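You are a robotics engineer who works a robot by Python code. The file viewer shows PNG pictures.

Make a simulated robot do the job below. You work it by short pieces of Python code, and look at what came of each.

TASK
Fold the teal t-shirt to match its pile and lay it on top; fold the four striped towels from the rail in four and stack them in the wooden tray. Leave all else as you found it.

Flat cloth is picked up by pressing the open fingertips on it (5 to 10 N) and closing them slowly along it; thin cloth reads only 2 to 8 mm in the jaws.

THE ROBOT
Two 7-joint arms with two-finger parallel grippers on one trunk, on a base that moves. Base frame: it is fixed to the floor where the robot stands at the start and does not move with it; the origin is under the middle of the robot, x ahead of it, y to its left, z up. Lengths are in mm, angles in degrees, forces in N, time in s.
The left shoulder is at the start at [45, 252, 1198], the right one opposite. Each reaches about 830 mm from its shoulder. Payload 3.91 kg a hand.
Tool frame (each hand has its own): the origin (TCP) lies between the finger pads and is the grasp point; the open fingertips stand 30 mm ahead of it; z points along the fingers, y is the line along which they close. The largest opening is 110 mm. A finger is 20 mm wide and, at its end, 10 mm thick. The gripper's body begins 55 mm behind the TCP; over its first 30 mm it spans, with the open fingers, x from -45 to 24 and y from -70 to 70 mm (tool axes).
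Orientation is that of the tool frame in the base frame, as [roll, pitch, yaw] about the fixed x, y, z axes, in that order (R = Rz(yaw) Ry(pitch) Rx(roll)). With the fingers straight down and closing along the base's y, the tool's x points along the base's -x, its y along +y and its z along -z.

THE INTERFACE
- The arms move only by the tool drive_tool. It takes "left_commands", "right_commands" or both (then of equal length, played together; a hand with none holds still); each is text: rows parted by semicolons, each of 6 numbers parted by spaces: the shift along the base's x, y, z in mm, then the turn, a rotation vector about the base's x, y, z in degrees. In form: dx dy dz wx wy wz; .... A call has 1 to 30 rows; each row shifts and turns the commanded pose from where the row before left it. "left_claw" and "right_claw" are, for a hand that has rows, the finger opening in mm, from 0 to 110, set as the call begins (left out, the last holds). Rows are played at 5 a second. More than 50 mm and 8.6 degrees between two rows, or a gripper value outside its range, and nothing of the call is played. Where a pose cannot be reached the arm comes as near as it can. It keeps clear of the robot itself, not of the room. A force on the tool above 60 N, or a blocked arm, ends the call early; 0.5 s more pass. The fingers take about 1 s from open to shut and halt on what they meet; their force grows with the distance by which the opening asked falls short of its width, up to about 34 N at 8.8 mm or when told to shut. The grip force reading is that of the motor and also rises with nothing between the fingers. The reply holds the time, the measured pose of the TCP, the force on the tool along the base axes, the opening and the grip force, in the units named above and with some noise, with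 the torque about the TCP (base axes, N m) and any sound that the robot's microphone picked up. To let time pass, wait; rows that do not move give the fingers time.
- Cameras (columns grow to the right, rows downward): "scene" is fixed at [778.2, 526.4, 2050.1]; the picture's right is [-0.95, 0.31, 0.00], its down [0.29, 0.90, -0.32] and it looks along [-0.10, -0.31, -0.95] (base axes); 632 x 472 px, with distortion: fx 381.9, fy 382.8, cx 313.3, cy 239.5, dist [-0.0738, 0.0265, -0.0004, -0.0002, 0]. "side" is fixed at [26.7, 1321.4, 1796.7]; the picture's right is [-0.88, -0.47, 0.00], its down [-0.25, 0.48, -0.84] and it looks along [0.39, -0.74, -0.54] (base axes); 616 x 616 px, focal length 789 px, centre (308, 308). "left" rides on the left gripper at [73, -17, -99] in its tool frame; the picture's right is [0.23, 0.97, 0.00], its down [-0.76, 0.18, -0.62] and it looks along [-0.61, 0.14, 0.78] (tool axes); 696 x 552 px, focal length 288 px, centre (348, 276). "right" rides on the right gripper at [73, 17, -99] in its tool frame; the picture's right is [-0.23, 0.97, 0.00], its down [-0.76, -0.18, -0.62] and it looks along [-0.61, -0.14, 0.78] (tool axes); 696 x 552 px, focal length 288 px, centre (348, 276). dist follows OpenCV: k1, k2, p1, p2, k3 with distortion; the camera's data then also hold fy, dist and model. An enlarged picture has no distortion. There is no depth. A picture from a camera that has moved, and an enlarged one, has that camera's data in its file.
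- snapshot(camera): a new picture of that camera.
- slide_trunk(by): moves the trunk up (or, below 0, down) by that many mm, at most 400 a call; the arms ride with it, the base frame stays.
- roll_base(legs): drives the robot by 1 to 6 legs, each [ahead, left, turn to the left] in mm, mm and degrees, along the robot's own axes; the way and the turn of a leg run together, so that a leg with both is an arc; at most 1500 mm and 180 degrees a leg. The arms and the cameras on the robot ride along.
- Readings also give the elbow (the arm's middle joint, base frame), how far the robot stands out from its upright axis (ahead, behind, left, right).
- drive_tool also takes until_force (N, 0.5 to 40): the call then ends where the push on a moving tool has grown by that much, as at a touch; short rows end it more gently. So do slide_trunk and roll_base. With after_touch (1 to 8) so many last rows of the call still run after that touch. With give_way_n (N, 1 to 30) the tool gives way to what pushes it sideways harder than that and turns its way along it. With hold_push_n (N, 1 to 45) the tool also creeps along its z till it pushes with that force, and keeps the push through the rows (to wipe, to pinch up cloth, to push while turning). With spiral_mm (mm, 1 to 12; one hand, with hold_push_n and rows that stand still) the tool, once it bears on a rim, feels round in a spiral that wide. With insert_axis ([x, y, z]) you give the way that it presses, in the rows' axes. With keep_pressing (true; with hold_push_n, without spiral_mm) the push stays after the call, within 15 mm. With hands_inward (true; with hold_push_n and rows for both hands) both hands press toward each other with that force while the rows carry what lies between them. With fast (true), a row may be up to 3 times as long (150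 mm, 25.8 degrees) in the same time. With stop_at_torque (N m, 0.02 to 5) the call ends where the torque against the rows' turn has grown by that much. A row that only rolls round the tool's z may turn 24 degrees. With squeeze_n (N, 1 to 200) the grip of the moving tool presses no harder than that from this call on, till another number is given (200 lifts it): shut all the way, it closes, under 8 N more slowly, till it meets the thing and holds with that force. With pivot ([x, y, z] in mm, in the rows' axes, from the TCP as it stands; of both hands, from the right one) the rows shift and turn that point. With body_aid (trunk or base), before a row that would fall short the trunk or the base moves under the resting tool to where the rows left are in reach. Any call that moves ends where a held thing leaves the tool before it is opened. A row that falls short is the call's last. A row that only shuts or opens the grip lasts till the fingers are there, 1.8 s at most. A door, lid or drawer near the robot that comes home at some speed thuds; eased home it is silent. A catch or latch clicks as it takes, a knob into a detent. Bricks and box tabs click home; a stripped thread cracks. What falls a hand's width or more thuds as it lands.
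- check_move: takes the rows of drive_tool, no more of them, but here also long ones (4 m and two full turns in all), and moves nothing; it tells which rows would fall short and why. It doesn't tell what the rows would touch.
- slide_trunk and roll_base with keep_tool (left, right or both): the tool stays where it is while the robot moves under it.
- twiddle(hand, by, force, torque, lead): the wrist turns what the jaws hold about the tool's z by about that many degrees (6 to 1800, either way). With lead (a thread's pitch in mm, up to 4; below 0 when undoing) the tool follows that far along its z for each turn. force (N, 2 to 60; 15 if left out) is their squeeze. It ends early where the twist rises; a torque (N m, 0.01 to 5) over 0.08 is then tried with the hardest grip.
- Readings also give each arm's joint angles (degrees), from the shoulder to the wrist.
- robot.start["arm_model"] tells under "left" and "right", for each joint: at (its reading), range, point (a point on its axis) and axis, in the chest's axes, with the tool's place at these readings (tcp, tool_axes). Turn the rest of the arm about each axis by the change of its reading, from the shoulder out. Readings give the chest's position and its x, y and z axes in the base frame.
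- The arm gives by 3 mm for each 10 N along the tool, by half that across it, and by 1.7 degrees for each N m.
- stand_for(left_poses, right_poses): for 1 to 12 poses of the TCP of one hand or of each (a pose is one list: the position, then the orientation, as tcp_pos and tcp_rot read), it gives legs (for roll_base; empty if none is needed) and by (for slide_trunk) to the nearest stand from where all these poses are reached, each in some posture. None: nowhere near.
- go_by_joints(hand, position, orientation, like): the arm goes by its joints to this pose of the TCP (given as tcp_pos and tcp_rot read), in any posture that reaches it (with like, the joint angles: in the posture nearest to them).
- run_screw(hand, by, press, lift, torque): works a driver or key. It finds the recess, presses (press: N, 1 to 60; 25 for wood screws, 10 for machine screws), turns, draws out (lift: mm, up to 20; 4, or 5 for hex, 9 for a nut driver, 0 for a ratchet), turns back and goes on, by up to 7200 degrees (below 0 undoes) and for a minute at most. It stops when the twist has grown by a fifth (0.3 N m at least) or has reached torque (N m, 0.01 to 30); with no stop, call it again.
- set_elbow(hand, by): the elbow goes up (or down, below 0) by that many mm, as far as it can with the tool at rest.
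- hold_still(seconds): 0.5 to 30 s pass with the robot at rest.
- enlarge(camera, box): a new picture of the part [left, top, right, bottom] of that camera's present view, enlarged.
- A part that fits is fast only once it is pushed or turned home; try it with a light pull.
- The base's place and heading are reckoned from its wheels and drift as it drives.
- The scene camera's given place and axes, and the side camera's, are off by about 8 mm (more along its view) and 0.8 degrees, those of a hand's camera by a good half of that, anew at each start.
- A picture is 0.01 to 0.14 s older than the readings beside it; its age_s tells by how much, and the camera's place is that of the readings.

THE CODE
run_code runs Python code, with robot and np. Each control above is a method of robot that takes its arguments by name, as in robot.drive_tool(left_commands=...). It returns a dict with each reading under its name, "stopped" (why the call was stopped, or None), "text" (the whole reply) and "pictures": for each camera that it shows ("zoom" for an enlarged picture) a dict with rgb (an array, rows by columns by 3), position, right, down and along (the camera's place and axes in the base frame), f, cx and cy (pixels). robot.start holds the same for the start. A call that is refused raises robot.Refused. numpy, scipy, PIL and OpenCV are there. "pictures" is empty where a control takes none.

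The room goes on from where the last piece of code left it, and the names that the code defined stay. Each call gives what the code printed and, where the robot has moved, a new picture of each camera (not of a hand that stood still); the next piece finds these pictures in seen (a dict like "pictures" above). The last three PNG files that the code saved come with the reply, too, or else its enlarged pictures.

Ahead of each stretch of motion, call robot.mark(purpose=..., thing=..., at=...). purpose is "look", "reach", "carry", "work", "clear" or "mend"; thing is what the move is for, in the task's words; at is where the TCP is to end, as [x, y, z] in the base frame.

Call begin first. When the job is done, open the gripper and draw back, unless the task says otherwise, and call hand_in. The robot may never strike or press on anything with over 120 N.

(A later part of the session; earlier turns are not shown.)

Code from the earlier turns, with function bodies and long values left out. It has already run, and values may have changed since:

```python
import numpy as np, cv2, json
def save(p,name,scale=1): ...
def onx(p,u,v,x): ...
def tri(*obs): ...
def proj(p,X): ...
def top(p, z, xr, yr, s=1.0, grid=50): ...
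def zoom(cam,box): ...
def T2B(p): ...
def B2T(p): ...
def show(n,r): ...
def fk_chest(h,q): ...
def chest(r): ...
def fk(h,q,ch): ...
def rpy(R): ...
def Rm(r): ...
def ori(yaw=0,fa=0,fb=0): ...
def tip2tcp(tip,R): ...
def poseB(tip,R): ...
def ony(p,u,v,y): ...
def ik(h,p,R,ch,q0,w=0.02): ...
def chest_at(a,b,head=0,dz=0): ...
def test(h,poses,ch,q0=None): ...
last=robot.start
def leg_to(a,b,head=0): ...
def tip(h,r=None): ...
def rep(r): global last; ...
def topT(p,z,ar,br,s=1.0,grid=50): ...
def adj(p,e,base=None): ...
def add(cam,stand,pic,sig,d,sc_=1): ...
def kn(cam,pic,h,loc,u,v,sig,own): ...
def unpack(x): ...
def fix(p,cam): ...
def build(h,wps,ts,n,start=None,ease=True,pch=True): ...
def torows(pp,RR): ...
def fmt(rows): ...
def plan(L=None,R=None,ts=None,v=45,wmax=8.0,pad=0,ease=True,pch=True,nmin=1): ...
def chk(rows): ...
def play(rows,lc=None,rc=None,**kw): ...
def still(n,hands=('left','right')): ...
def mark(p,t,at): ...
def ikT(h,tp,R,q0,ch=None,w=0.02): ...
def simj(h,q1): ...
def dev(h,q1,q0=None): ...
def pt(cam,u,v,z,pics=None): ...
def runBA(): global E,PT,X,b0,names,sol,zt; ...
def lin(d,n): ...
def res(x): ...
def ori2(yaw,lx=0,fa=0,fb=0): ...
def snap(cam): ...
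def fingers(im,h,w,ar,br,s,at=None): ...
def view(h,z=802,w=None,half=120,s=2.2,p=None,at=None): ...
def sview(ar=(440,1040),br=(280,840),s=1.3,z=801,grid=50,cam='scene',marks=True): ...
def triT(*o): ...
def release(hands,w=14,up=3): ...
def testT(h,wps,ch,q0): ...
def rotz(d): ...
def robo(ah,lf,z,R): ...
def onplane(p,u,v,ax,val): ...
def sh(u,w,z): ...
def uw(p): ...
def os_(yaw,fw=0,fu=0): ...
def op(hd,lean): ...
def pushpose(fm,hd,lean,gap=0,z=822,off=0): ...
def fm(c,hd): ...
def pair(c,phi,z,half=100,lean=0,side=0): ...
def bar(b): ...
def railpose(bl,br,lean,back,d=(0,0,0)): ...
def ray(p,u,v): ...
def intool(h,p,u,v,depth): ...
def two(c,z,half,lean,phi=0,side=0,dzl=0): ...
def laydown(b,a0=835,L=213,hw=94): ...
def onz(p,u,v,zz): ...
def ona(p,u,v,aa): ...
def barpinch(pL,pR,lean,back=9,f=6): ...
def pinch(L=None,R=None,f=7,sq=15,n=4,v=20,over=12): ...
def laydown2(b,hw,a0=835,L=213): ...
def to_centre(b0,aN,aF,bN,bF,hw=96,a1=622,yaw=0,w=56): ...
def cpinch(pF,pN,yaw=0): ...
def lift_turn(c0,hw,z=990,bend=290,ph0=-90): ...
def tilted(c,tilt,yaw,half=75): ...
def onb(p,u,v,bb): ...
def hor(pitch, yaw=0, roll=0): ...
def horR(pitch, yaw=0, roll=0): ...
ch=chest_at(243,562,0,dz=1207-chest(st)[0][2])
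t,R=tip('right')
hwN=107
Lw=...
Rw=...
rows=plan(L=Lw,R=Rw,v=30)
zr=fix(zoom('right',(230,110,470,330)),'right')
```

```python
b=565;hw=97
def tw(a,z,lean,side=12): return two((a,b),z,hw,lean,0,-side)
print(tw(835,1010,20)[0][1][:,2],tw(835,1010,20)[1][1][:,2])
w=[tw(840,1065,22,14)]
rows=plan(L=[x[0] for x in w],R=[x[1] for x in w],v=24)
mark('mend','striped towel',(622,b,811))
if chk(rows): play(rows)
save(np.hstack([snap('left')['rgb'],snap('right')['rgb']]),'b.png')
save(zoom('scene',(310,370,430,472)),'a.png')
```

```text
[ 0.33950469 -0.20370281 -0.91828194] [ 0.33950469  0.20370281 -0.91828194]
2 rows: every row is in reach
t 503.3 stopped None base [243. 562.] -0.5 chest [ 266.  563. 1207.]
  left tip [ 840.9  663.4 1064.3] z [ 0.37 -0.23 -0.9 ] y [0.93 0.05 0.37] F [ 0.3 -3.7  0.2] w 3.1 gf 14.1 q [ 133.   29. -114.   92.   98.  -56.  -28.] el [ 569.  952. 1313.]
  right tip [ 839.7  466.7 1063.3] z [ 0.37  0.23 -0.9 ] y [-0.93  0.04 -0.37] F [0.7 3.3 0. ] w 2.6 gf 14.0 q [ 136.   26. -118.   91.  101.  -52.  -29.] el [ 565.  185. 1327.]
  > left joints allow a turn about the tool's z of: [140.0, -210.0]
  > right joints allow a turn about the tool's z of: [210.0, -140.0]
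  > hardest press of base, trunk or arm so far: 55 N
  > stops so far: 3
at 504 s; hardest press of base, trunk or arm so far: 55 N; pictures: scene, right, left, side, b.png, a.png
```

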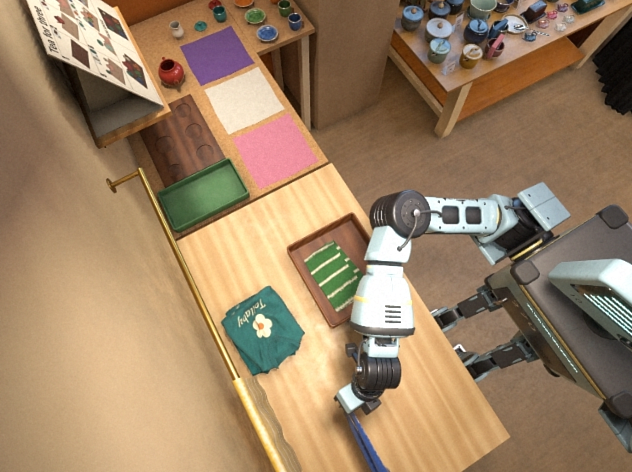

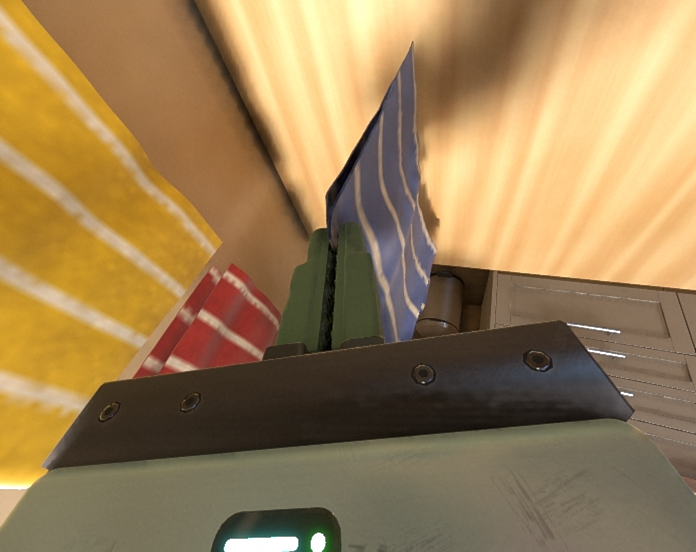

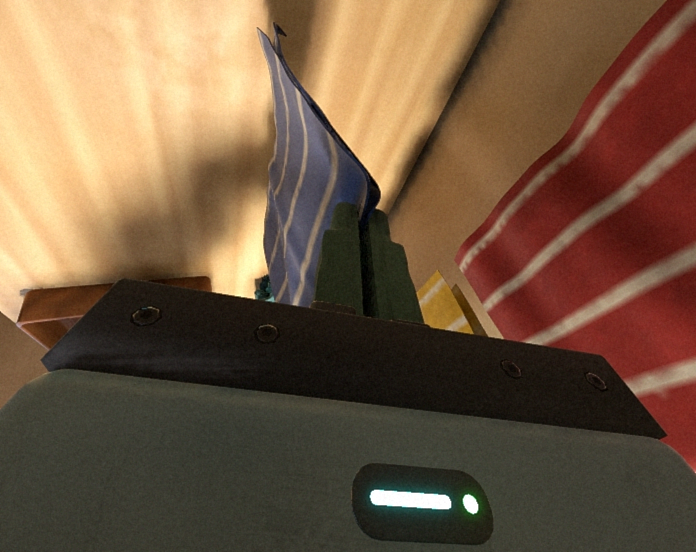

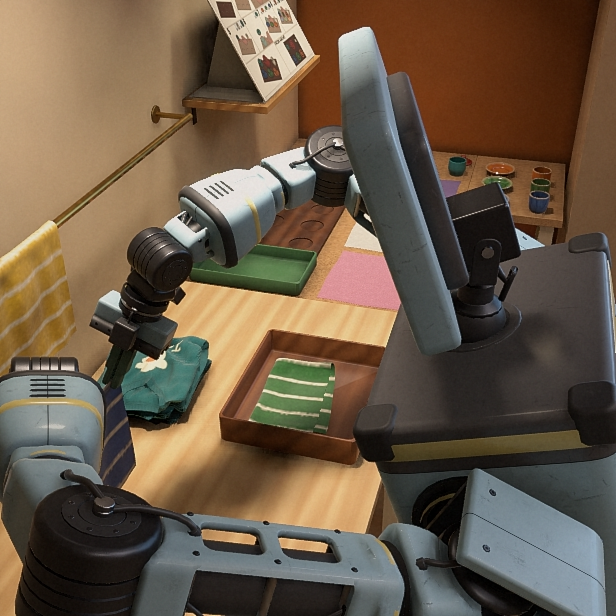

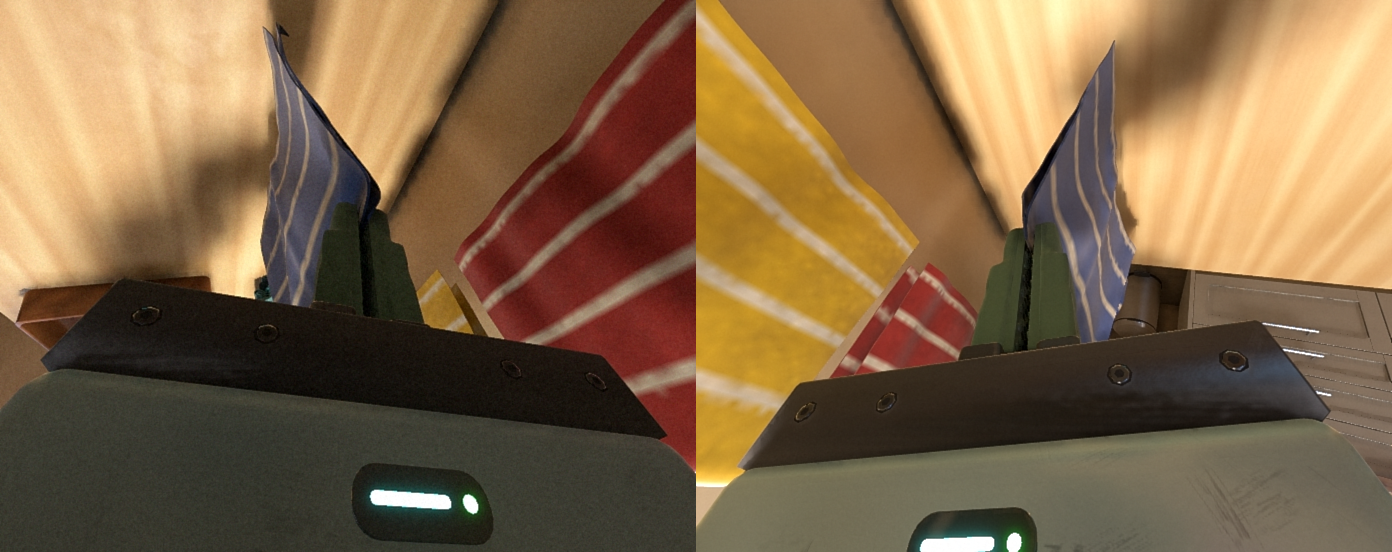

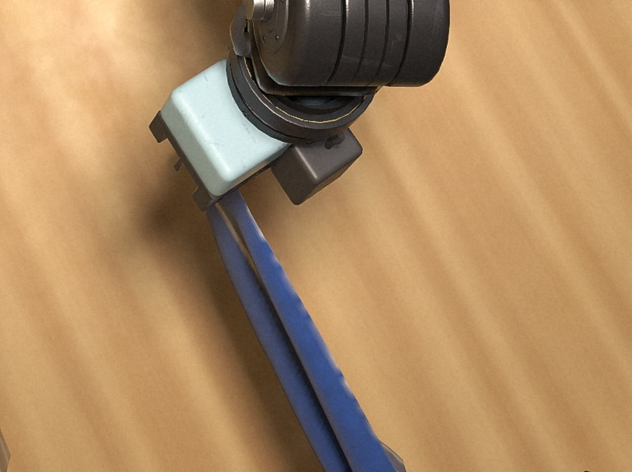

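```python
hw=93.5
w=[tw(835,1004,20,13),tw(785,957,22,12),tw(700,880,27,10),tw(630,817,32,8),tw(622,813,33,8)]
rows=plan(L=[x[0] for x in w],R=[x[1] for x in w],v=32)
if chk(rows): play(rows)
save(sview((540,940),(380,780),s=2,z=802),'a.png')
save(np.hstack([view('left',half=230,s=1.5),view('right',half=230,s=1.5)]),'b.png')
```

```text
13 rows: every row is in reach
t 508.2 stopped None base [243. 562.] -0.5 chest [ 266.  564. 1207.]
  left tip [622.  659.7 813.6] z [ 0.54 -0.12 -0.83] y [0.84 0.04 0.54] F [ 0.3 -1.3  0.8] w 3.1 gf 14.3 q [ 102.   27. -128.  130.   21.  -75.   36.] el [ 590.  943. 1145.]
  right tip [622.3 470.6 812.8] z [ 0.54  0.12 -0.83] y [-0.84  0.04 -0.54] F [ 0.3  0.9 -0.2] w 2.6 gf 13.5 q [ 102.   26. -128.  129.   22.  -74.   36.] el [ 587.  184. 1143.]
  > left joints allow a turn about the tool's z of: [230.0, -240.0]
  > right joints allow a turn about the tool's z of: [240.0, -230.0]
  > hardest press of base, trunk or arm so far: 55 N
  > stops so far: 3
at 508 s; hardest press of base, trunk or arm so far: 55 N; pictures: scene, right, left, side, a.png, b.png
```

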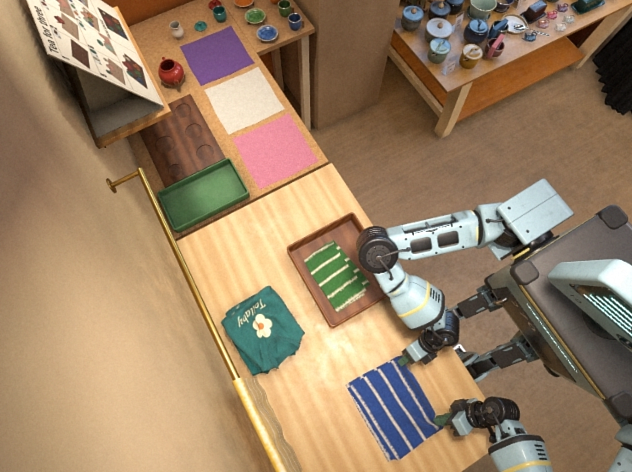

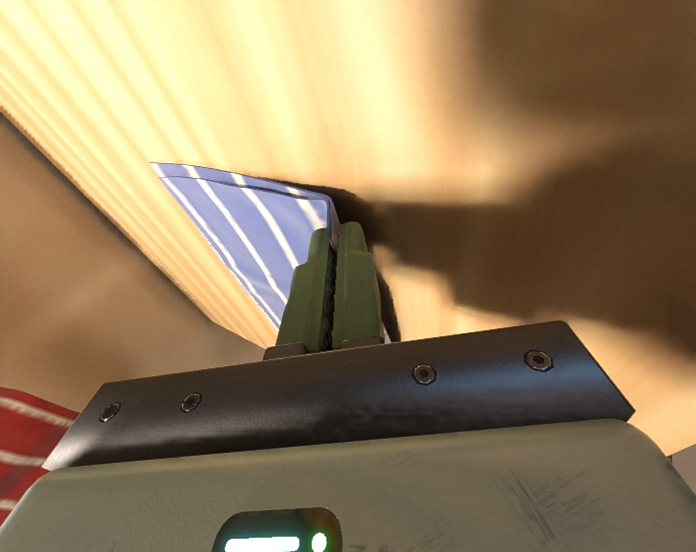

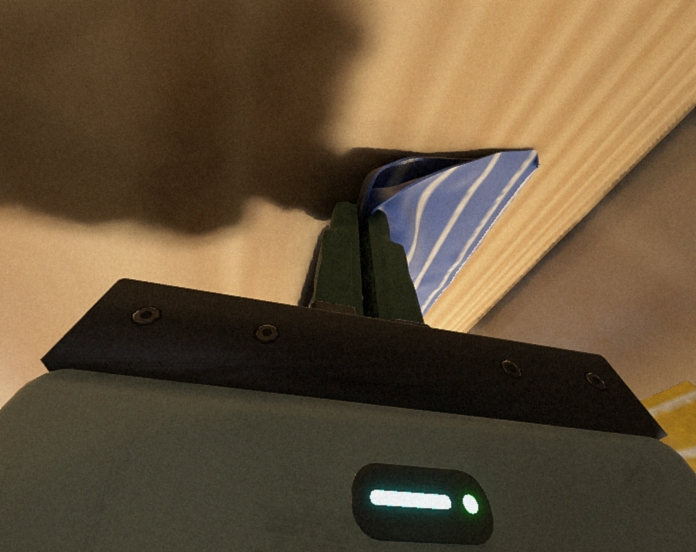

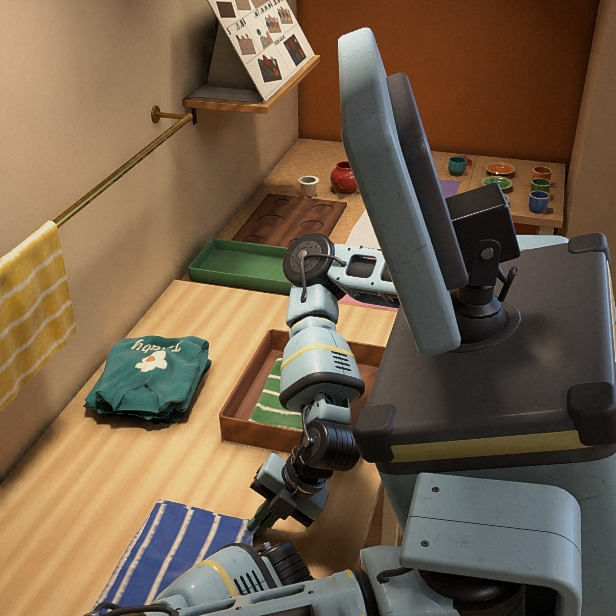

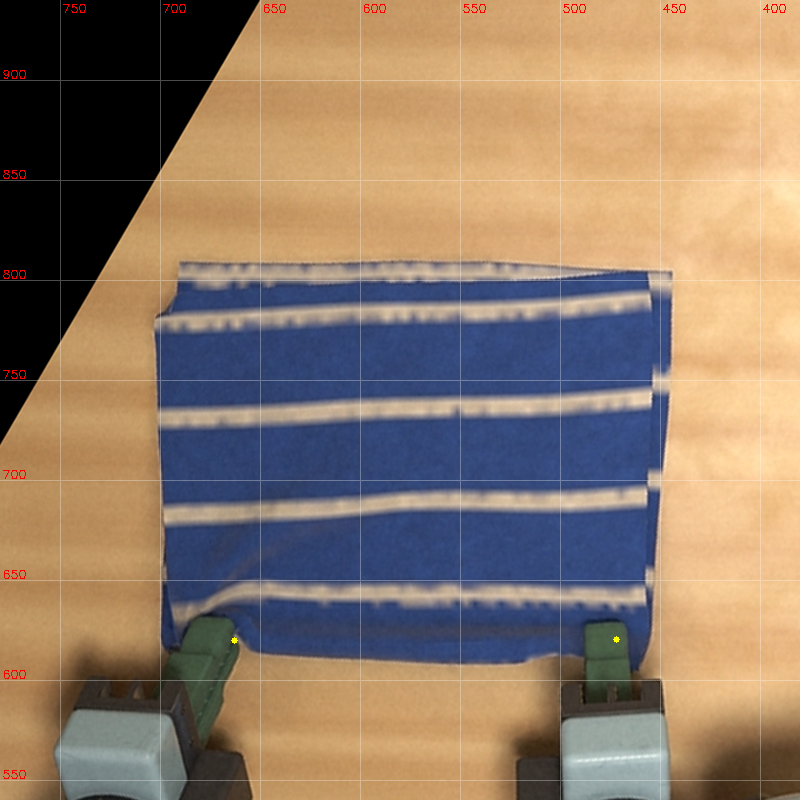

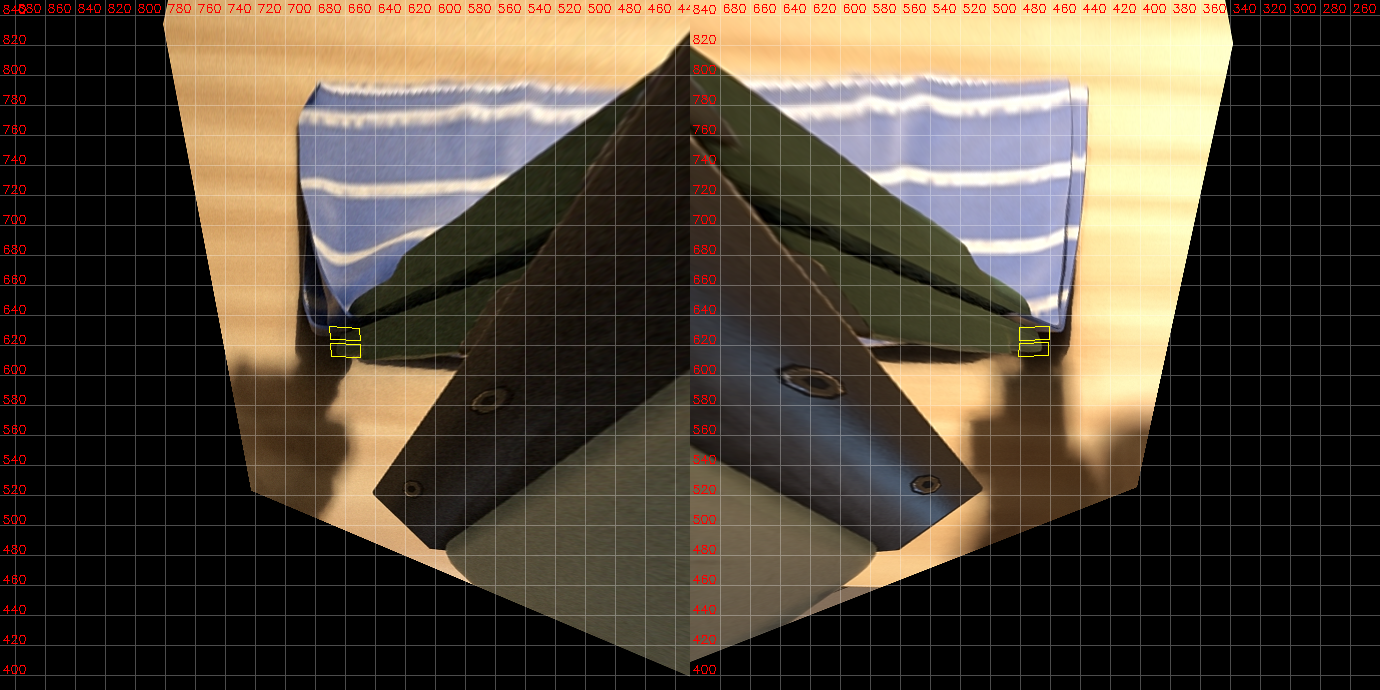

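```python
save(zoom('left',(460,120,560,200)),'a.png');save(zoom('right',(130,130,230,210)),'b.png')
save(np.hstack([sview((750,830),(640,720),s=7,z=802,grid=20),sview((750,830),(430,510),s=7,z=802,grid=20)]),'c.png')
```

```text
at 508 s; hardest press of base, trunk or arm so far: 55 N; pictures: a.png, b.png, c.png
```

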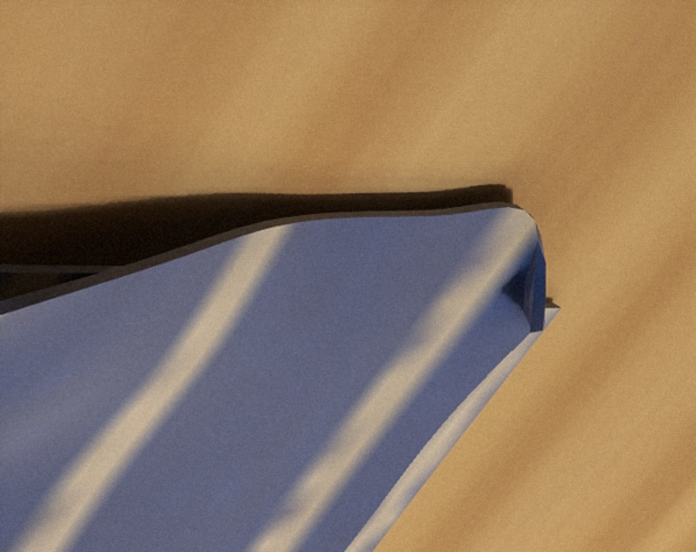

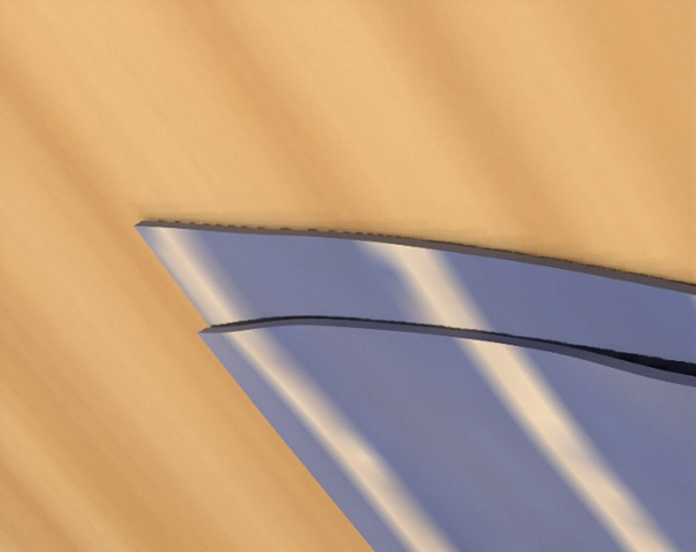

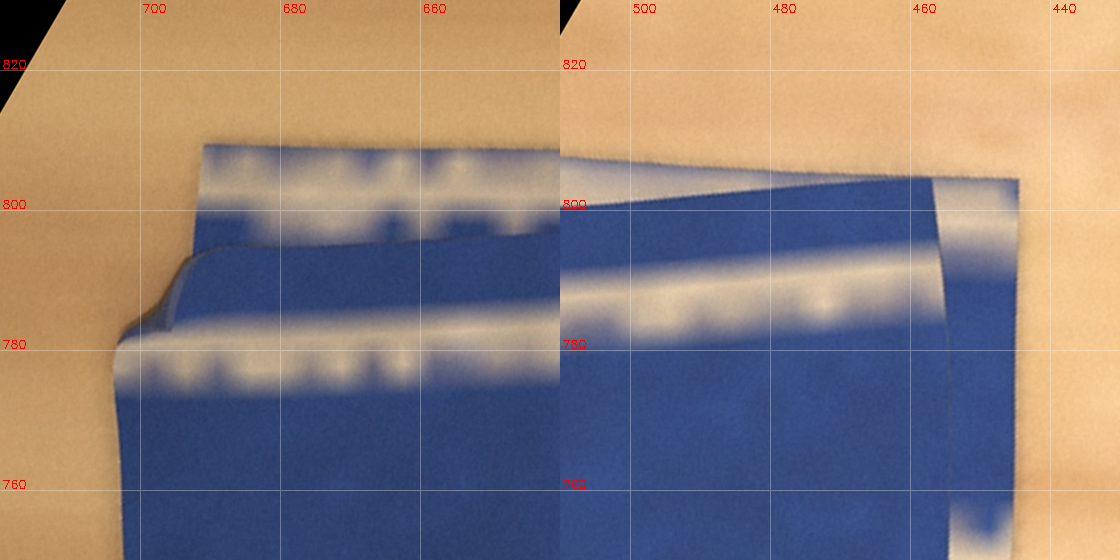

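```python
to_centre(565,630,778,568,568,hw=95,yaw=0,w=64)
save(np.hstack([view('left',half=170,s=2),view('right',half=170,s=2)]),'b.png')
save(sview((540,940),(380,780),s=2,z=802),'a.png')
```

```text
t 509.7 stopped None base [243. 562.] -0.5 chest [ 265.  564. 1208.]
  left tip [607.1 660.8 841.9] z [ 0.47 -0.   -0.88] y [ 0.88 -0.07  0.47] F [ 0.  -0.8  0.1] w 18.0 gf 0.1 q [ 105.   24. -122.  132.   37.  -82.   28.] el [ 599.  927. 1161.]
  right tip [607.1 469.4 842.6] z [ 0.47 -0.   -0.88] y [-0.88  0.07 -0.47] F [0.2 0.6 0.1] w 17.6 gf 0.2 q [ 105.   23. -122.  132.   38.  -82.   36.] el [ 597.  204. 1164.]
  > left joints allow a turn about the tool's z of: [230.0, -240.0]
  > right joints allow a turn about the tool's z of: [230.0, -230.0]
  > hardest press of base, trunk or arm so far: 55 N
  > stops so far: 3
13 rows: every row is in reach
t 512.8 stopped None base [243. 562.] -0.5 chest [ 266.  564. 1207.]
  left tip [778.7 567.7 828.2] z [-0.  0. -1.] y [-0.01 -1.    0.  ] F [ 0.   0.1 -0.2] w 63.8 gf 0.1 q [ 106.    3. -115.   65.   98.  -66. -119.] el [ 619.  802. 1170.]
  right tip [631.2 568.5 828.1] z [ 0.  0. -1.] y [0. 1. 0.] F [-0.2  0.7  0. ] w 64.5 gf 0.1 q [ 90.  13. -95. 100.  70. -84.  88.] el [ 594.  264. 1088.]
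  > left joints allow a turn about the tool's z of: [50.0, -300.0]
  > right joints allow a turn about the tool's z of: [100.0, -260.0]
  > hardest press of base, trunk or arm so far: 55 N
  > stops so far: 3
at 513 s; hardest press of base, trunk or arm so far: 55 N; pictures: scene, right, left, side, b.png, a.png
```

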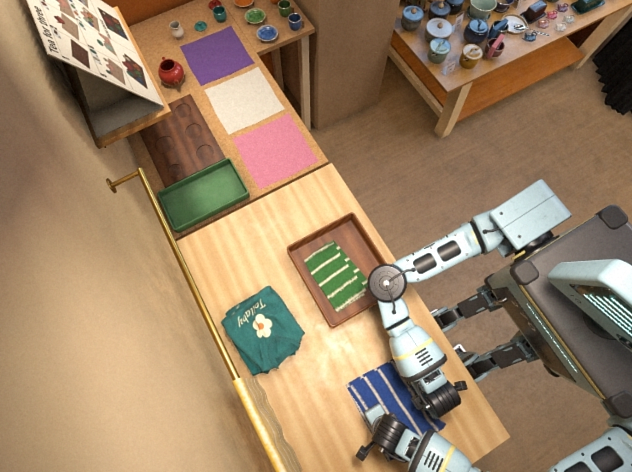

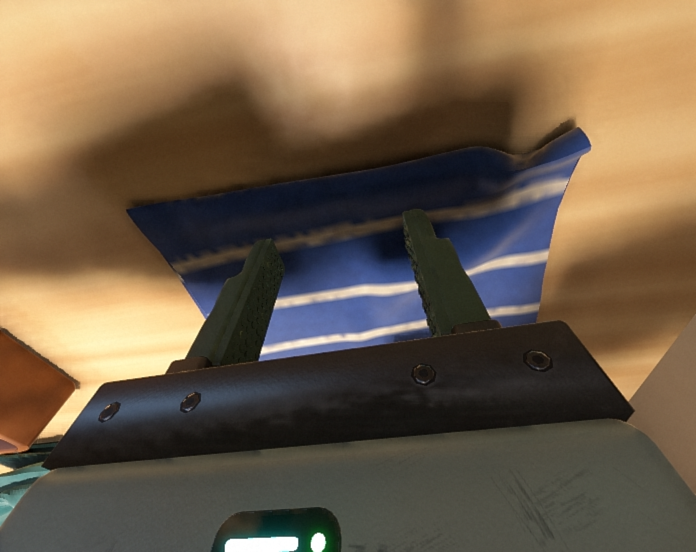

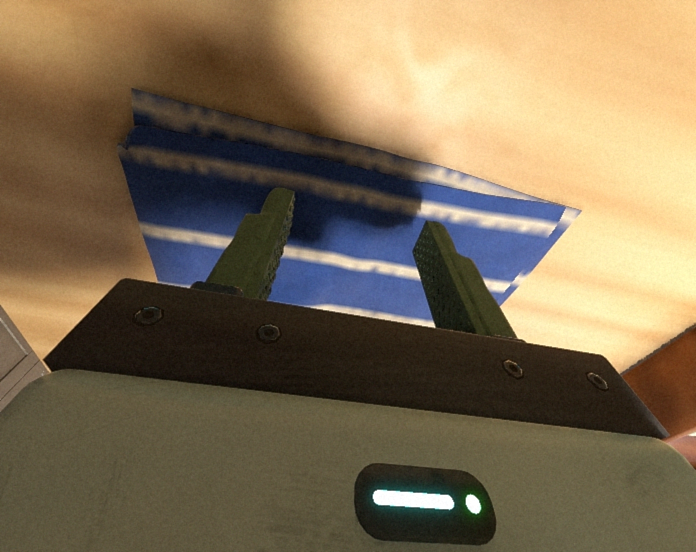

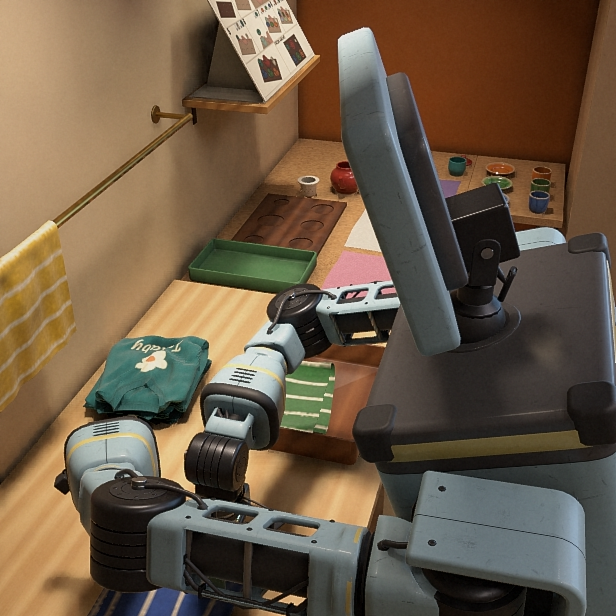

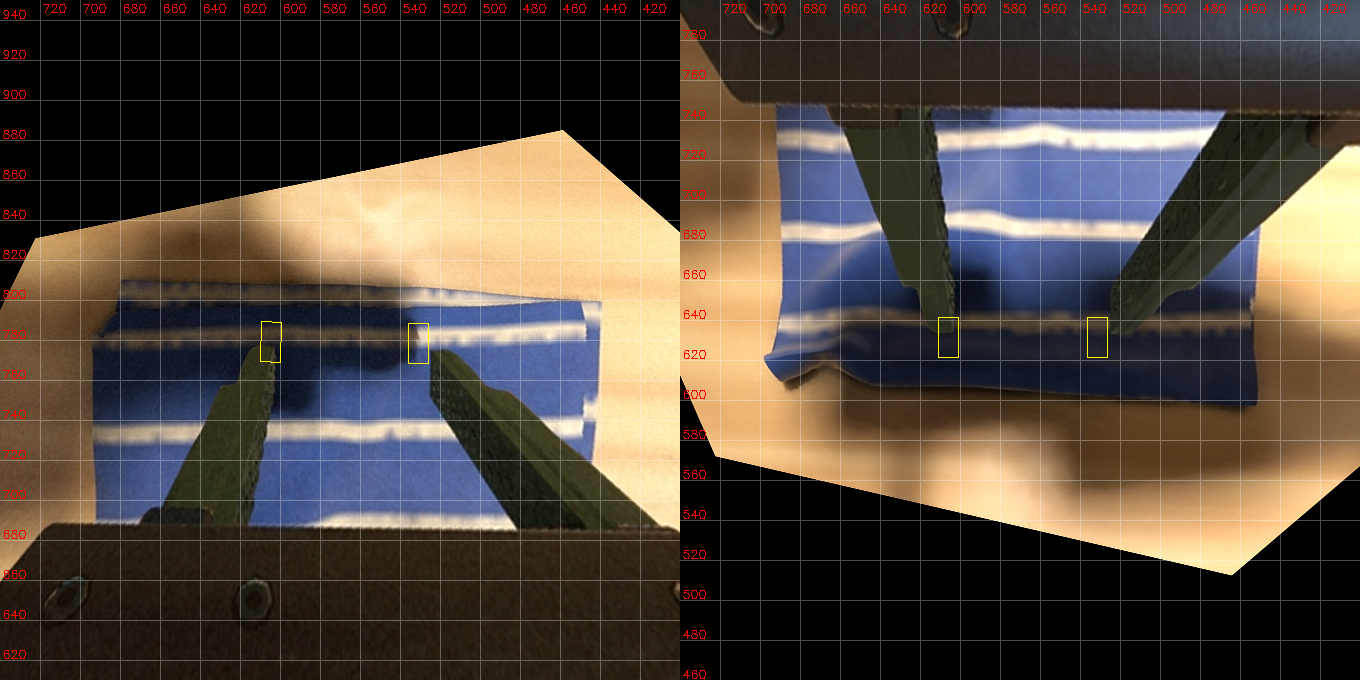

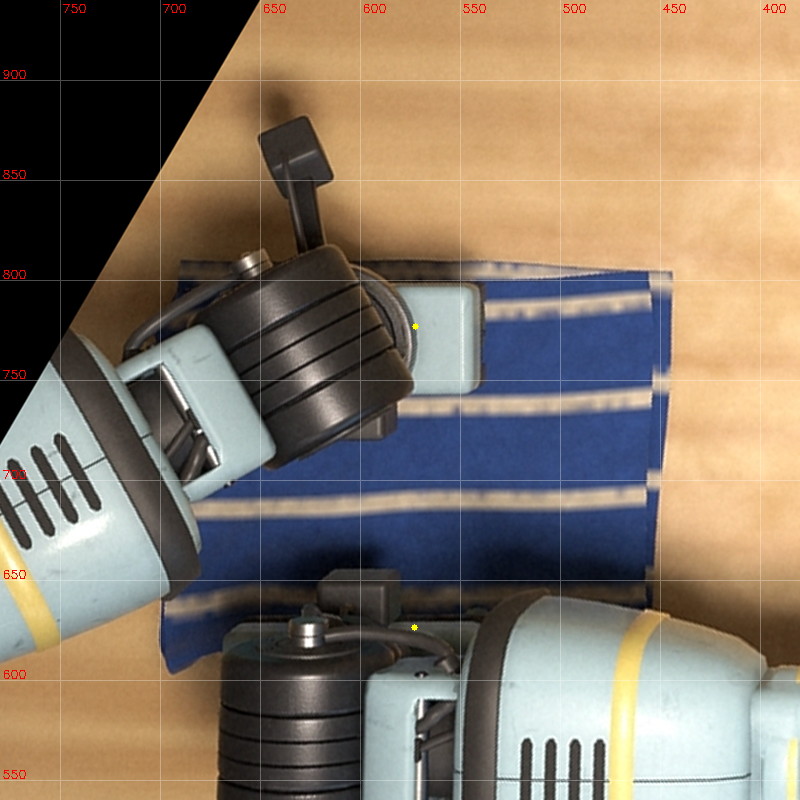

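```python
cpinch((776,566),(628,571.5),-2)
save(np.hstack([zoom('left',(270,110,470,290))['rgb'],zoom('right',(230,120,430,300))['rgb']]),'b.png')
```

```text
4 rows: every row is in reach
t 513.7 stopped None base [243. 562.] -0.5 chest [ 266.  563. 1208.]
  left tip [775.9 566.2 804.2] z [-0.  0. -1.] y [-0.03 -1.    0.  ] F [0. 0. 0.] w 63.8 gf 0.0 q [ 103.    2. -116.   63.   97.  -64. -121.] el [ 616.  796. 1154.]
  right tip [628.3 571.8 802.6] z [ 0.  0. -1.] y [0.04 1.   0.  ] F [0.2 0.5 1. ] w 64.5 gf 0.0 q [ 88.  12. -97.  98.  68. -82.  90.] el [ 590.  270. 1078.]
  > left joints allow a turn about the tool's z of: [50.0, -300.0]
  > right joints allow a turn about the tool's z of: [110.0, -260.0]
  > hardest press of base, trunk or arm so far: 55 N
  > stops so far: 3
t 514.7 stopped None base [243. 562.] -0.5 chest [ 264.  564. 1208.]
  left tip [776.  565.9 800.2] z [ 0.  0. -1.] y [-0.03 -1.   -0.  ] F [-1.4  1.8  9.1] w 63.8 gf 0.1 q [ 103.    1. -116.   62.   96.  -64. -121.] el [ 615.  795. 1150.]
  right tip [627.6 571.2 799. ] z [ 0.  0. -1.] y [0.04 1.   0.  ] F [ 1.4 -0.5  8.5] w 64.5 gf 0.1 q [ 88.  12. -97.  97.  67. -81.  90.] el [ 589.  270. 1076.]
  > left joints allow a turn about the tool's z of: [50.0, -300.0]
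  > right joints allow a turn about the tool's z of: [110.0, -260.0]
  > hardest press of base, trunk or arm so far: 55 N
  > stops so far: 3
t 519.2 stopped None base [243. 562.] -0.5 chest [ 264.  564. 1208.]
  left tip [776.5 565.9 800.2] z [ 0. -0. -1.] y [-0.03 -1.   -0.  ] F [-1.8  1.3 10.5] w 3.5 gf 17.1 q [ 102.    2. -115.   62.   96.  -64. -121.] el [ 615.  795. 1149.]
  right tip [628.4 571.4 799.2] z [ 0.01  0.   -1.  ] y [0.03 1.   0.  ] F [3.1 0.7 6.5] w 4.4 gf 14.5 q [ 88.  12. -97.  97.  67. -82.  90.] el [ 589.  270. 1075.]
  > left joints allow a turn about the tool's z of: [50.0, -300.0]
  > right joints allow a turn about the tool's z of: [110.0, -260.0]
  > hardest press of base, trunk or arm so far: 55 N
  > stops so far: 3
t 520.8 stopped None base [243. 562.] -0.5 chest [ 265.  563. 1208.]
  left tip [775.4 566.5 842.4] z [-0.  0. -1.] y [-0.04 -1.   -0.  ] F [-1.3  0.2 -0.7] w 3.5 gf 17.3 q [ 107.    4. -112.   67.   97.  -68. -119.] el [ 619.  808. 1174.]
  right tip [627.9 571.5 843.3] z [-0.   -0.01 -1.  ] y [ 0.03  1.   -0.01] F [1.6 0.5 0.3] w 3.3 gf 15.3 q [ 91.  12. -94. 101.  71. -86.  91.] el [ 597.  267. 1094.]
  > left joints allow a turn about the tool's z of: [50.0, -300.0]
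  > right joints allow a turn about the tool's z of: [100.0, -260.0]
  > hardest press of base, trunk or arm so far: 55 N
  > stops so far: 3
at 521 s; hardest press of base, trunk or arm so far: 55 N; pictures: scene, right, left, side, b.png
```

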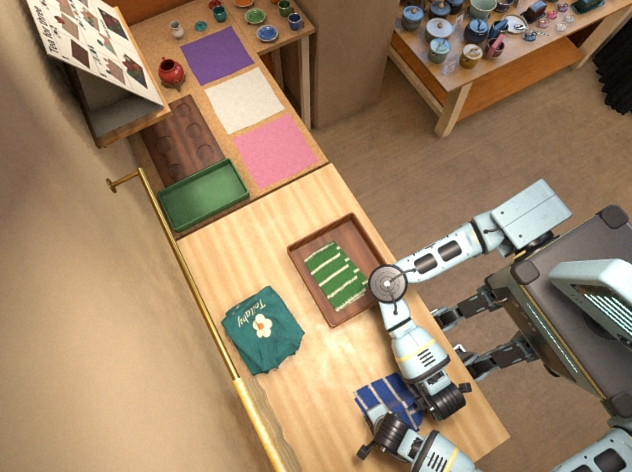

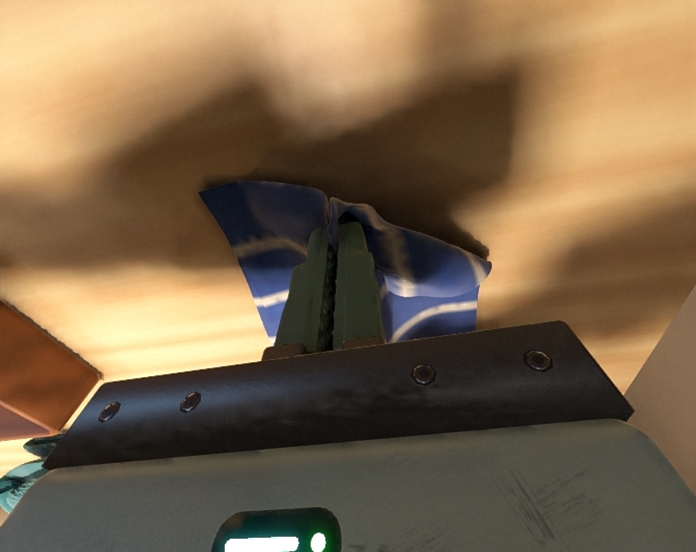

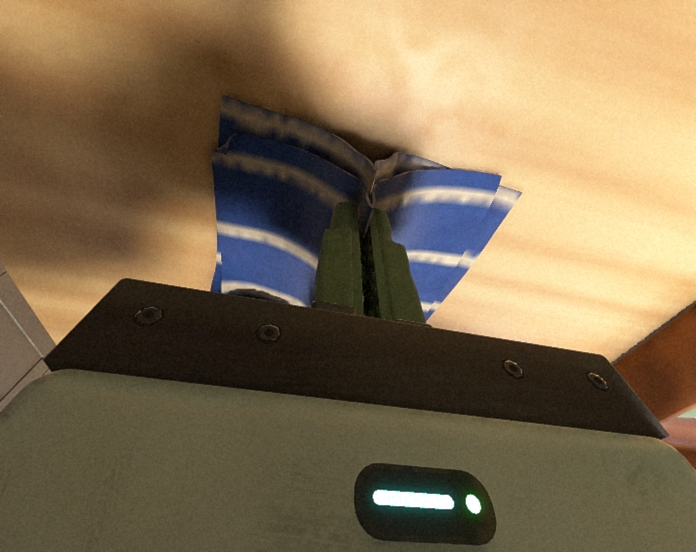

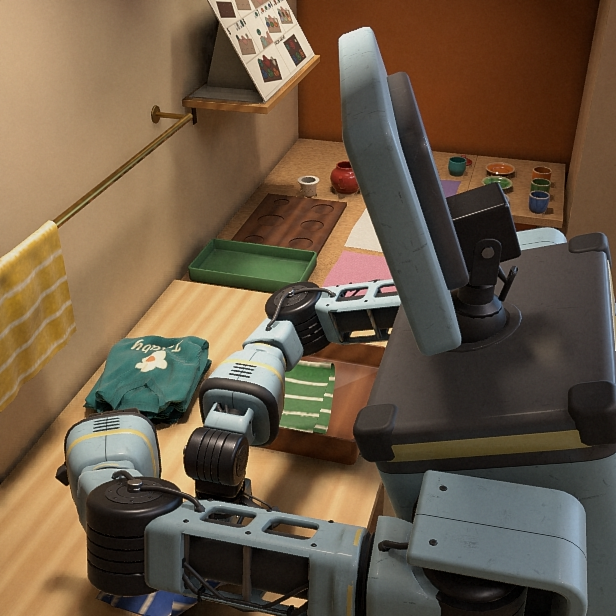

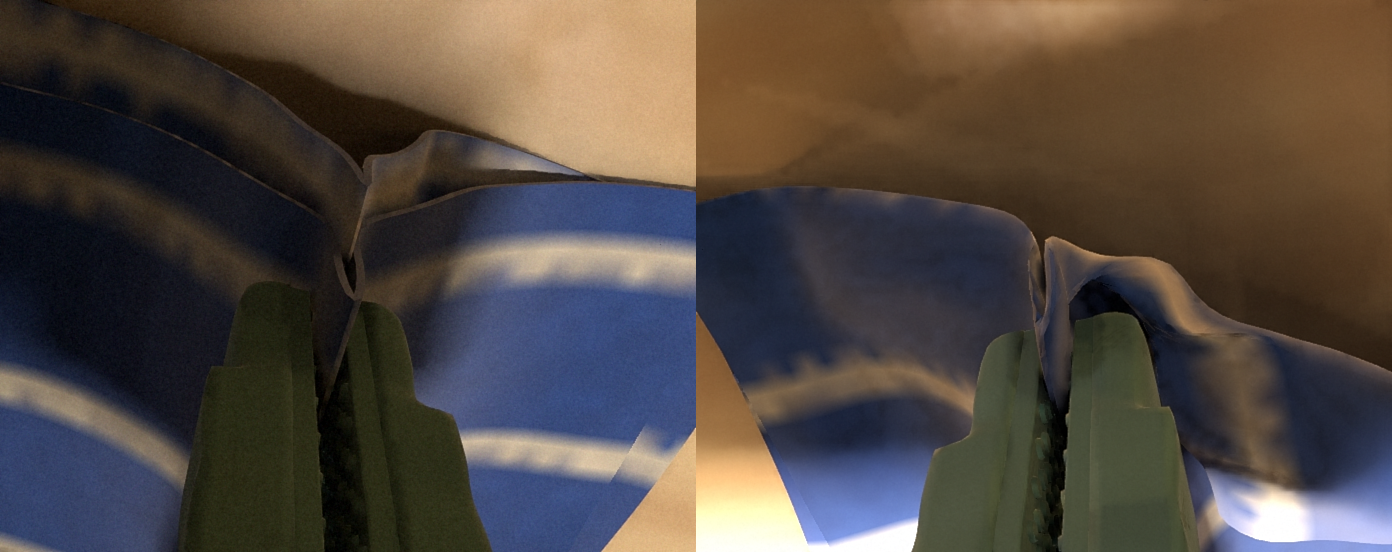

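```python
mark('carry','striped towel',(680,122,835))
rows=lift_turn((702,569),73.5,z=995,bend=514,ph0=-92)
if chk(rows): r=play(rows)
save(np.hstack([zoom('left',(230,80,490,320))['rgb'],zoom('right',(200,80,460,320))['rgb']]),'b.png')
save(zoom('scene',(370,340,470,440)),'a.png')
```

```text
15 rows: every row is in reach
t 524.5 stopped None base [243. 562.] -0.5 chest [ 266.  563. 1207.]
  left tip [590.3 587.6 993.9] z [ 0. -0. -1.] y [1. 0. 0.] F [ 0.3 -0.4 -0.2] w 3.3 gf 16.6 q [ 136.   15. -113.  118.  107.  -65.    5.] el [ 587.  871. 1337.]
  right tip [589.1 440.3 994.8] z [-0. -0. -1.] y [-1. -0.  0.] F [0.3 0.8 0.2] w 3.3 gf 14.2 q [104.  36. -82. 128.  90. -97.   1.] el [ 566.  135. 1179.]
  > left joints allow a turn about the tool's z of: [180.0, -210.0]
  > right joints allow a turn about the tool's z of: [170.0, -170.0]
  > hardest press of base, trunk or arm so far: 55 N
  > stops so far: 3
at 525 s; hardest press of base, trunk or arm so far: 55 N; pictures: scene, right, left, side, b.png, a.png
```

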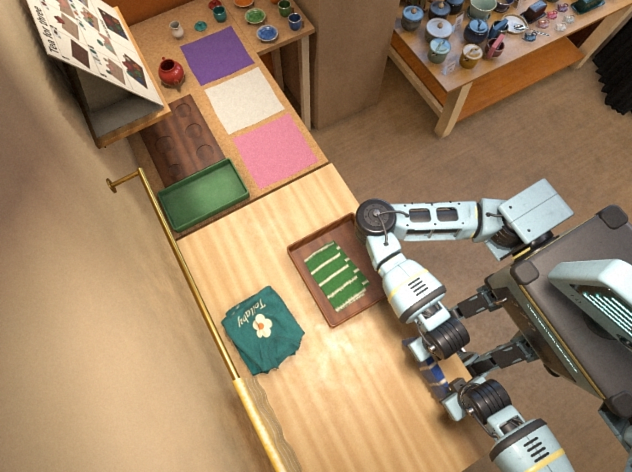

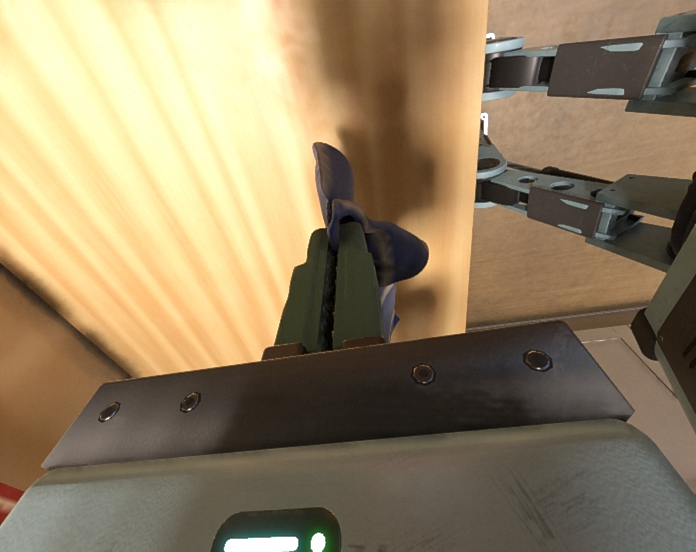

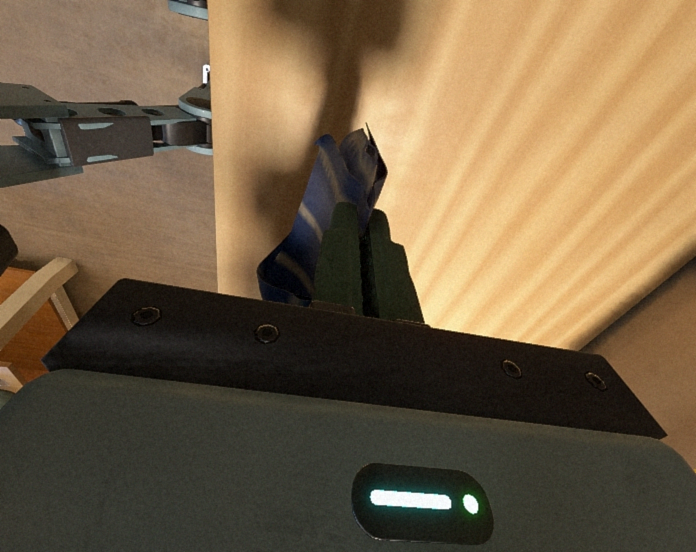

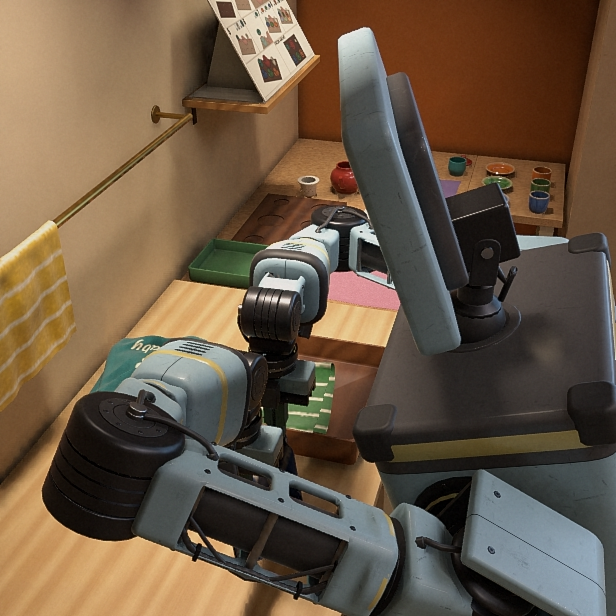

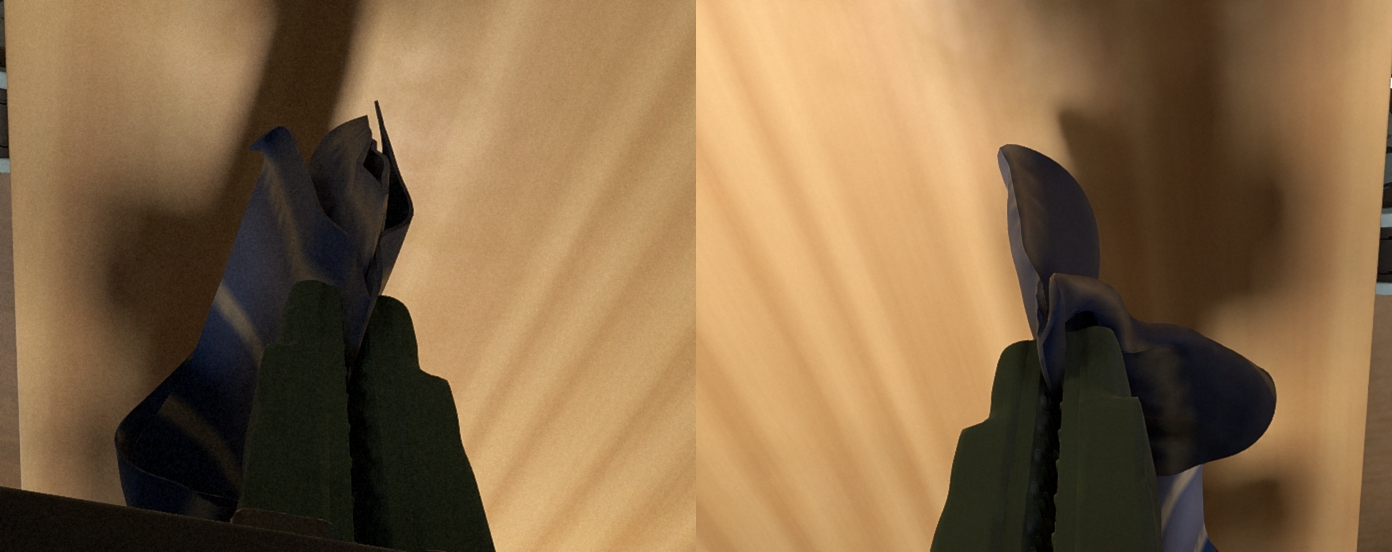

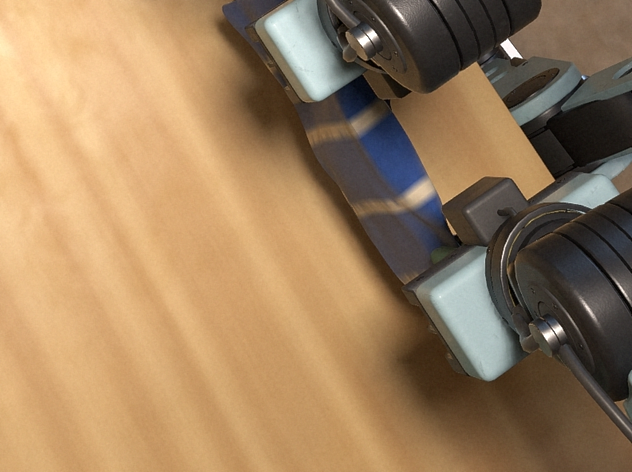

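```python
rep(robot.roll_base(legs=[leg_to(238,170,0)]))
bm=126
w=[two((578,bm),940,73.5,-4),two((594,bm),906,73.5,-10),two((634,bm),882,73.5,-19),two((662,bm),858,73.5,-22),two((679,bm),833,73.5,-24)]
rows=plan(L=[x[0] for x in w],R=[x[1] for x in w],v=22)
if chk(rows): play(rows)
save(np.hstack([zoom('left',(200,60,520,340))['rgb'],zoom('right',(200,60,520,340))['rgb']]),'b.png')
save(sview((440,860),(-60,360),s=2,z=815),'a.png')
```

```text
t 530.9 stopped None base [231. 166.] 0.1 chest [ 258.  165. 1207.]
  left tip [582.5 190.9 993.7] z [ 0.  0. -1.] y [1.   0.01 0.  ] F [ 0.1 -0.3 -0.2] w 3.3 gf 17.0 q [ 136.   15. -113.  118.  107.  -65.    5.] el [ 577.  474. 1337.]
  right tip [582.1  44.1 994.7] z [-0. -0. -1.] y [-1. -0.  0.] F [-0.   0.9  0. ] w 3.3 gf 14.7 q [104.  36. -82. 128.  90. -97.   1.] el [ 561. -261. 1178.]
  > hardest press of base, trunk or arm so far: 55 N
  > stops so far: 3
12 rows: every row is in reach
t 534.6 stopped None base [231. 166.] 0.1 chest [ 258.  166. 1208.]
  left tip [678.9 198.4 833.5] z [-0.4  -0.   -0.91] y [ 0.91  0.   -0.4 ] F [ 0.6  0.9 -0.3] w 3.3 gf 17.2 q [ 106.    6. -117.   68.  119.  -76.  -36.] el [ 610.  428. 1168.]
  right tip [678.8  52.1 832.6] z [-0.4   0.   -0.91] y [-0.91 -0.    0.4 ] F [ 0.3  0.3 -0.1] w 3.3 gf 14.6 q [ 89.  22. -88.  77.  92. -94. -34.] el [ 576. -182. 1092.]
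  > left joints allow a turn about the tool's z of: [140.0, -220.0]
  > right joints allow a turn about the tool's z of: [210.0, -130.0]
  > hardest press of base, trunk or arm so far: 55 N
  > stops so far: 3
at 535 s; hardest press of base, trunk or arm so far: 55 N; pictures: scene, right, left, side, b.png, a.png
```

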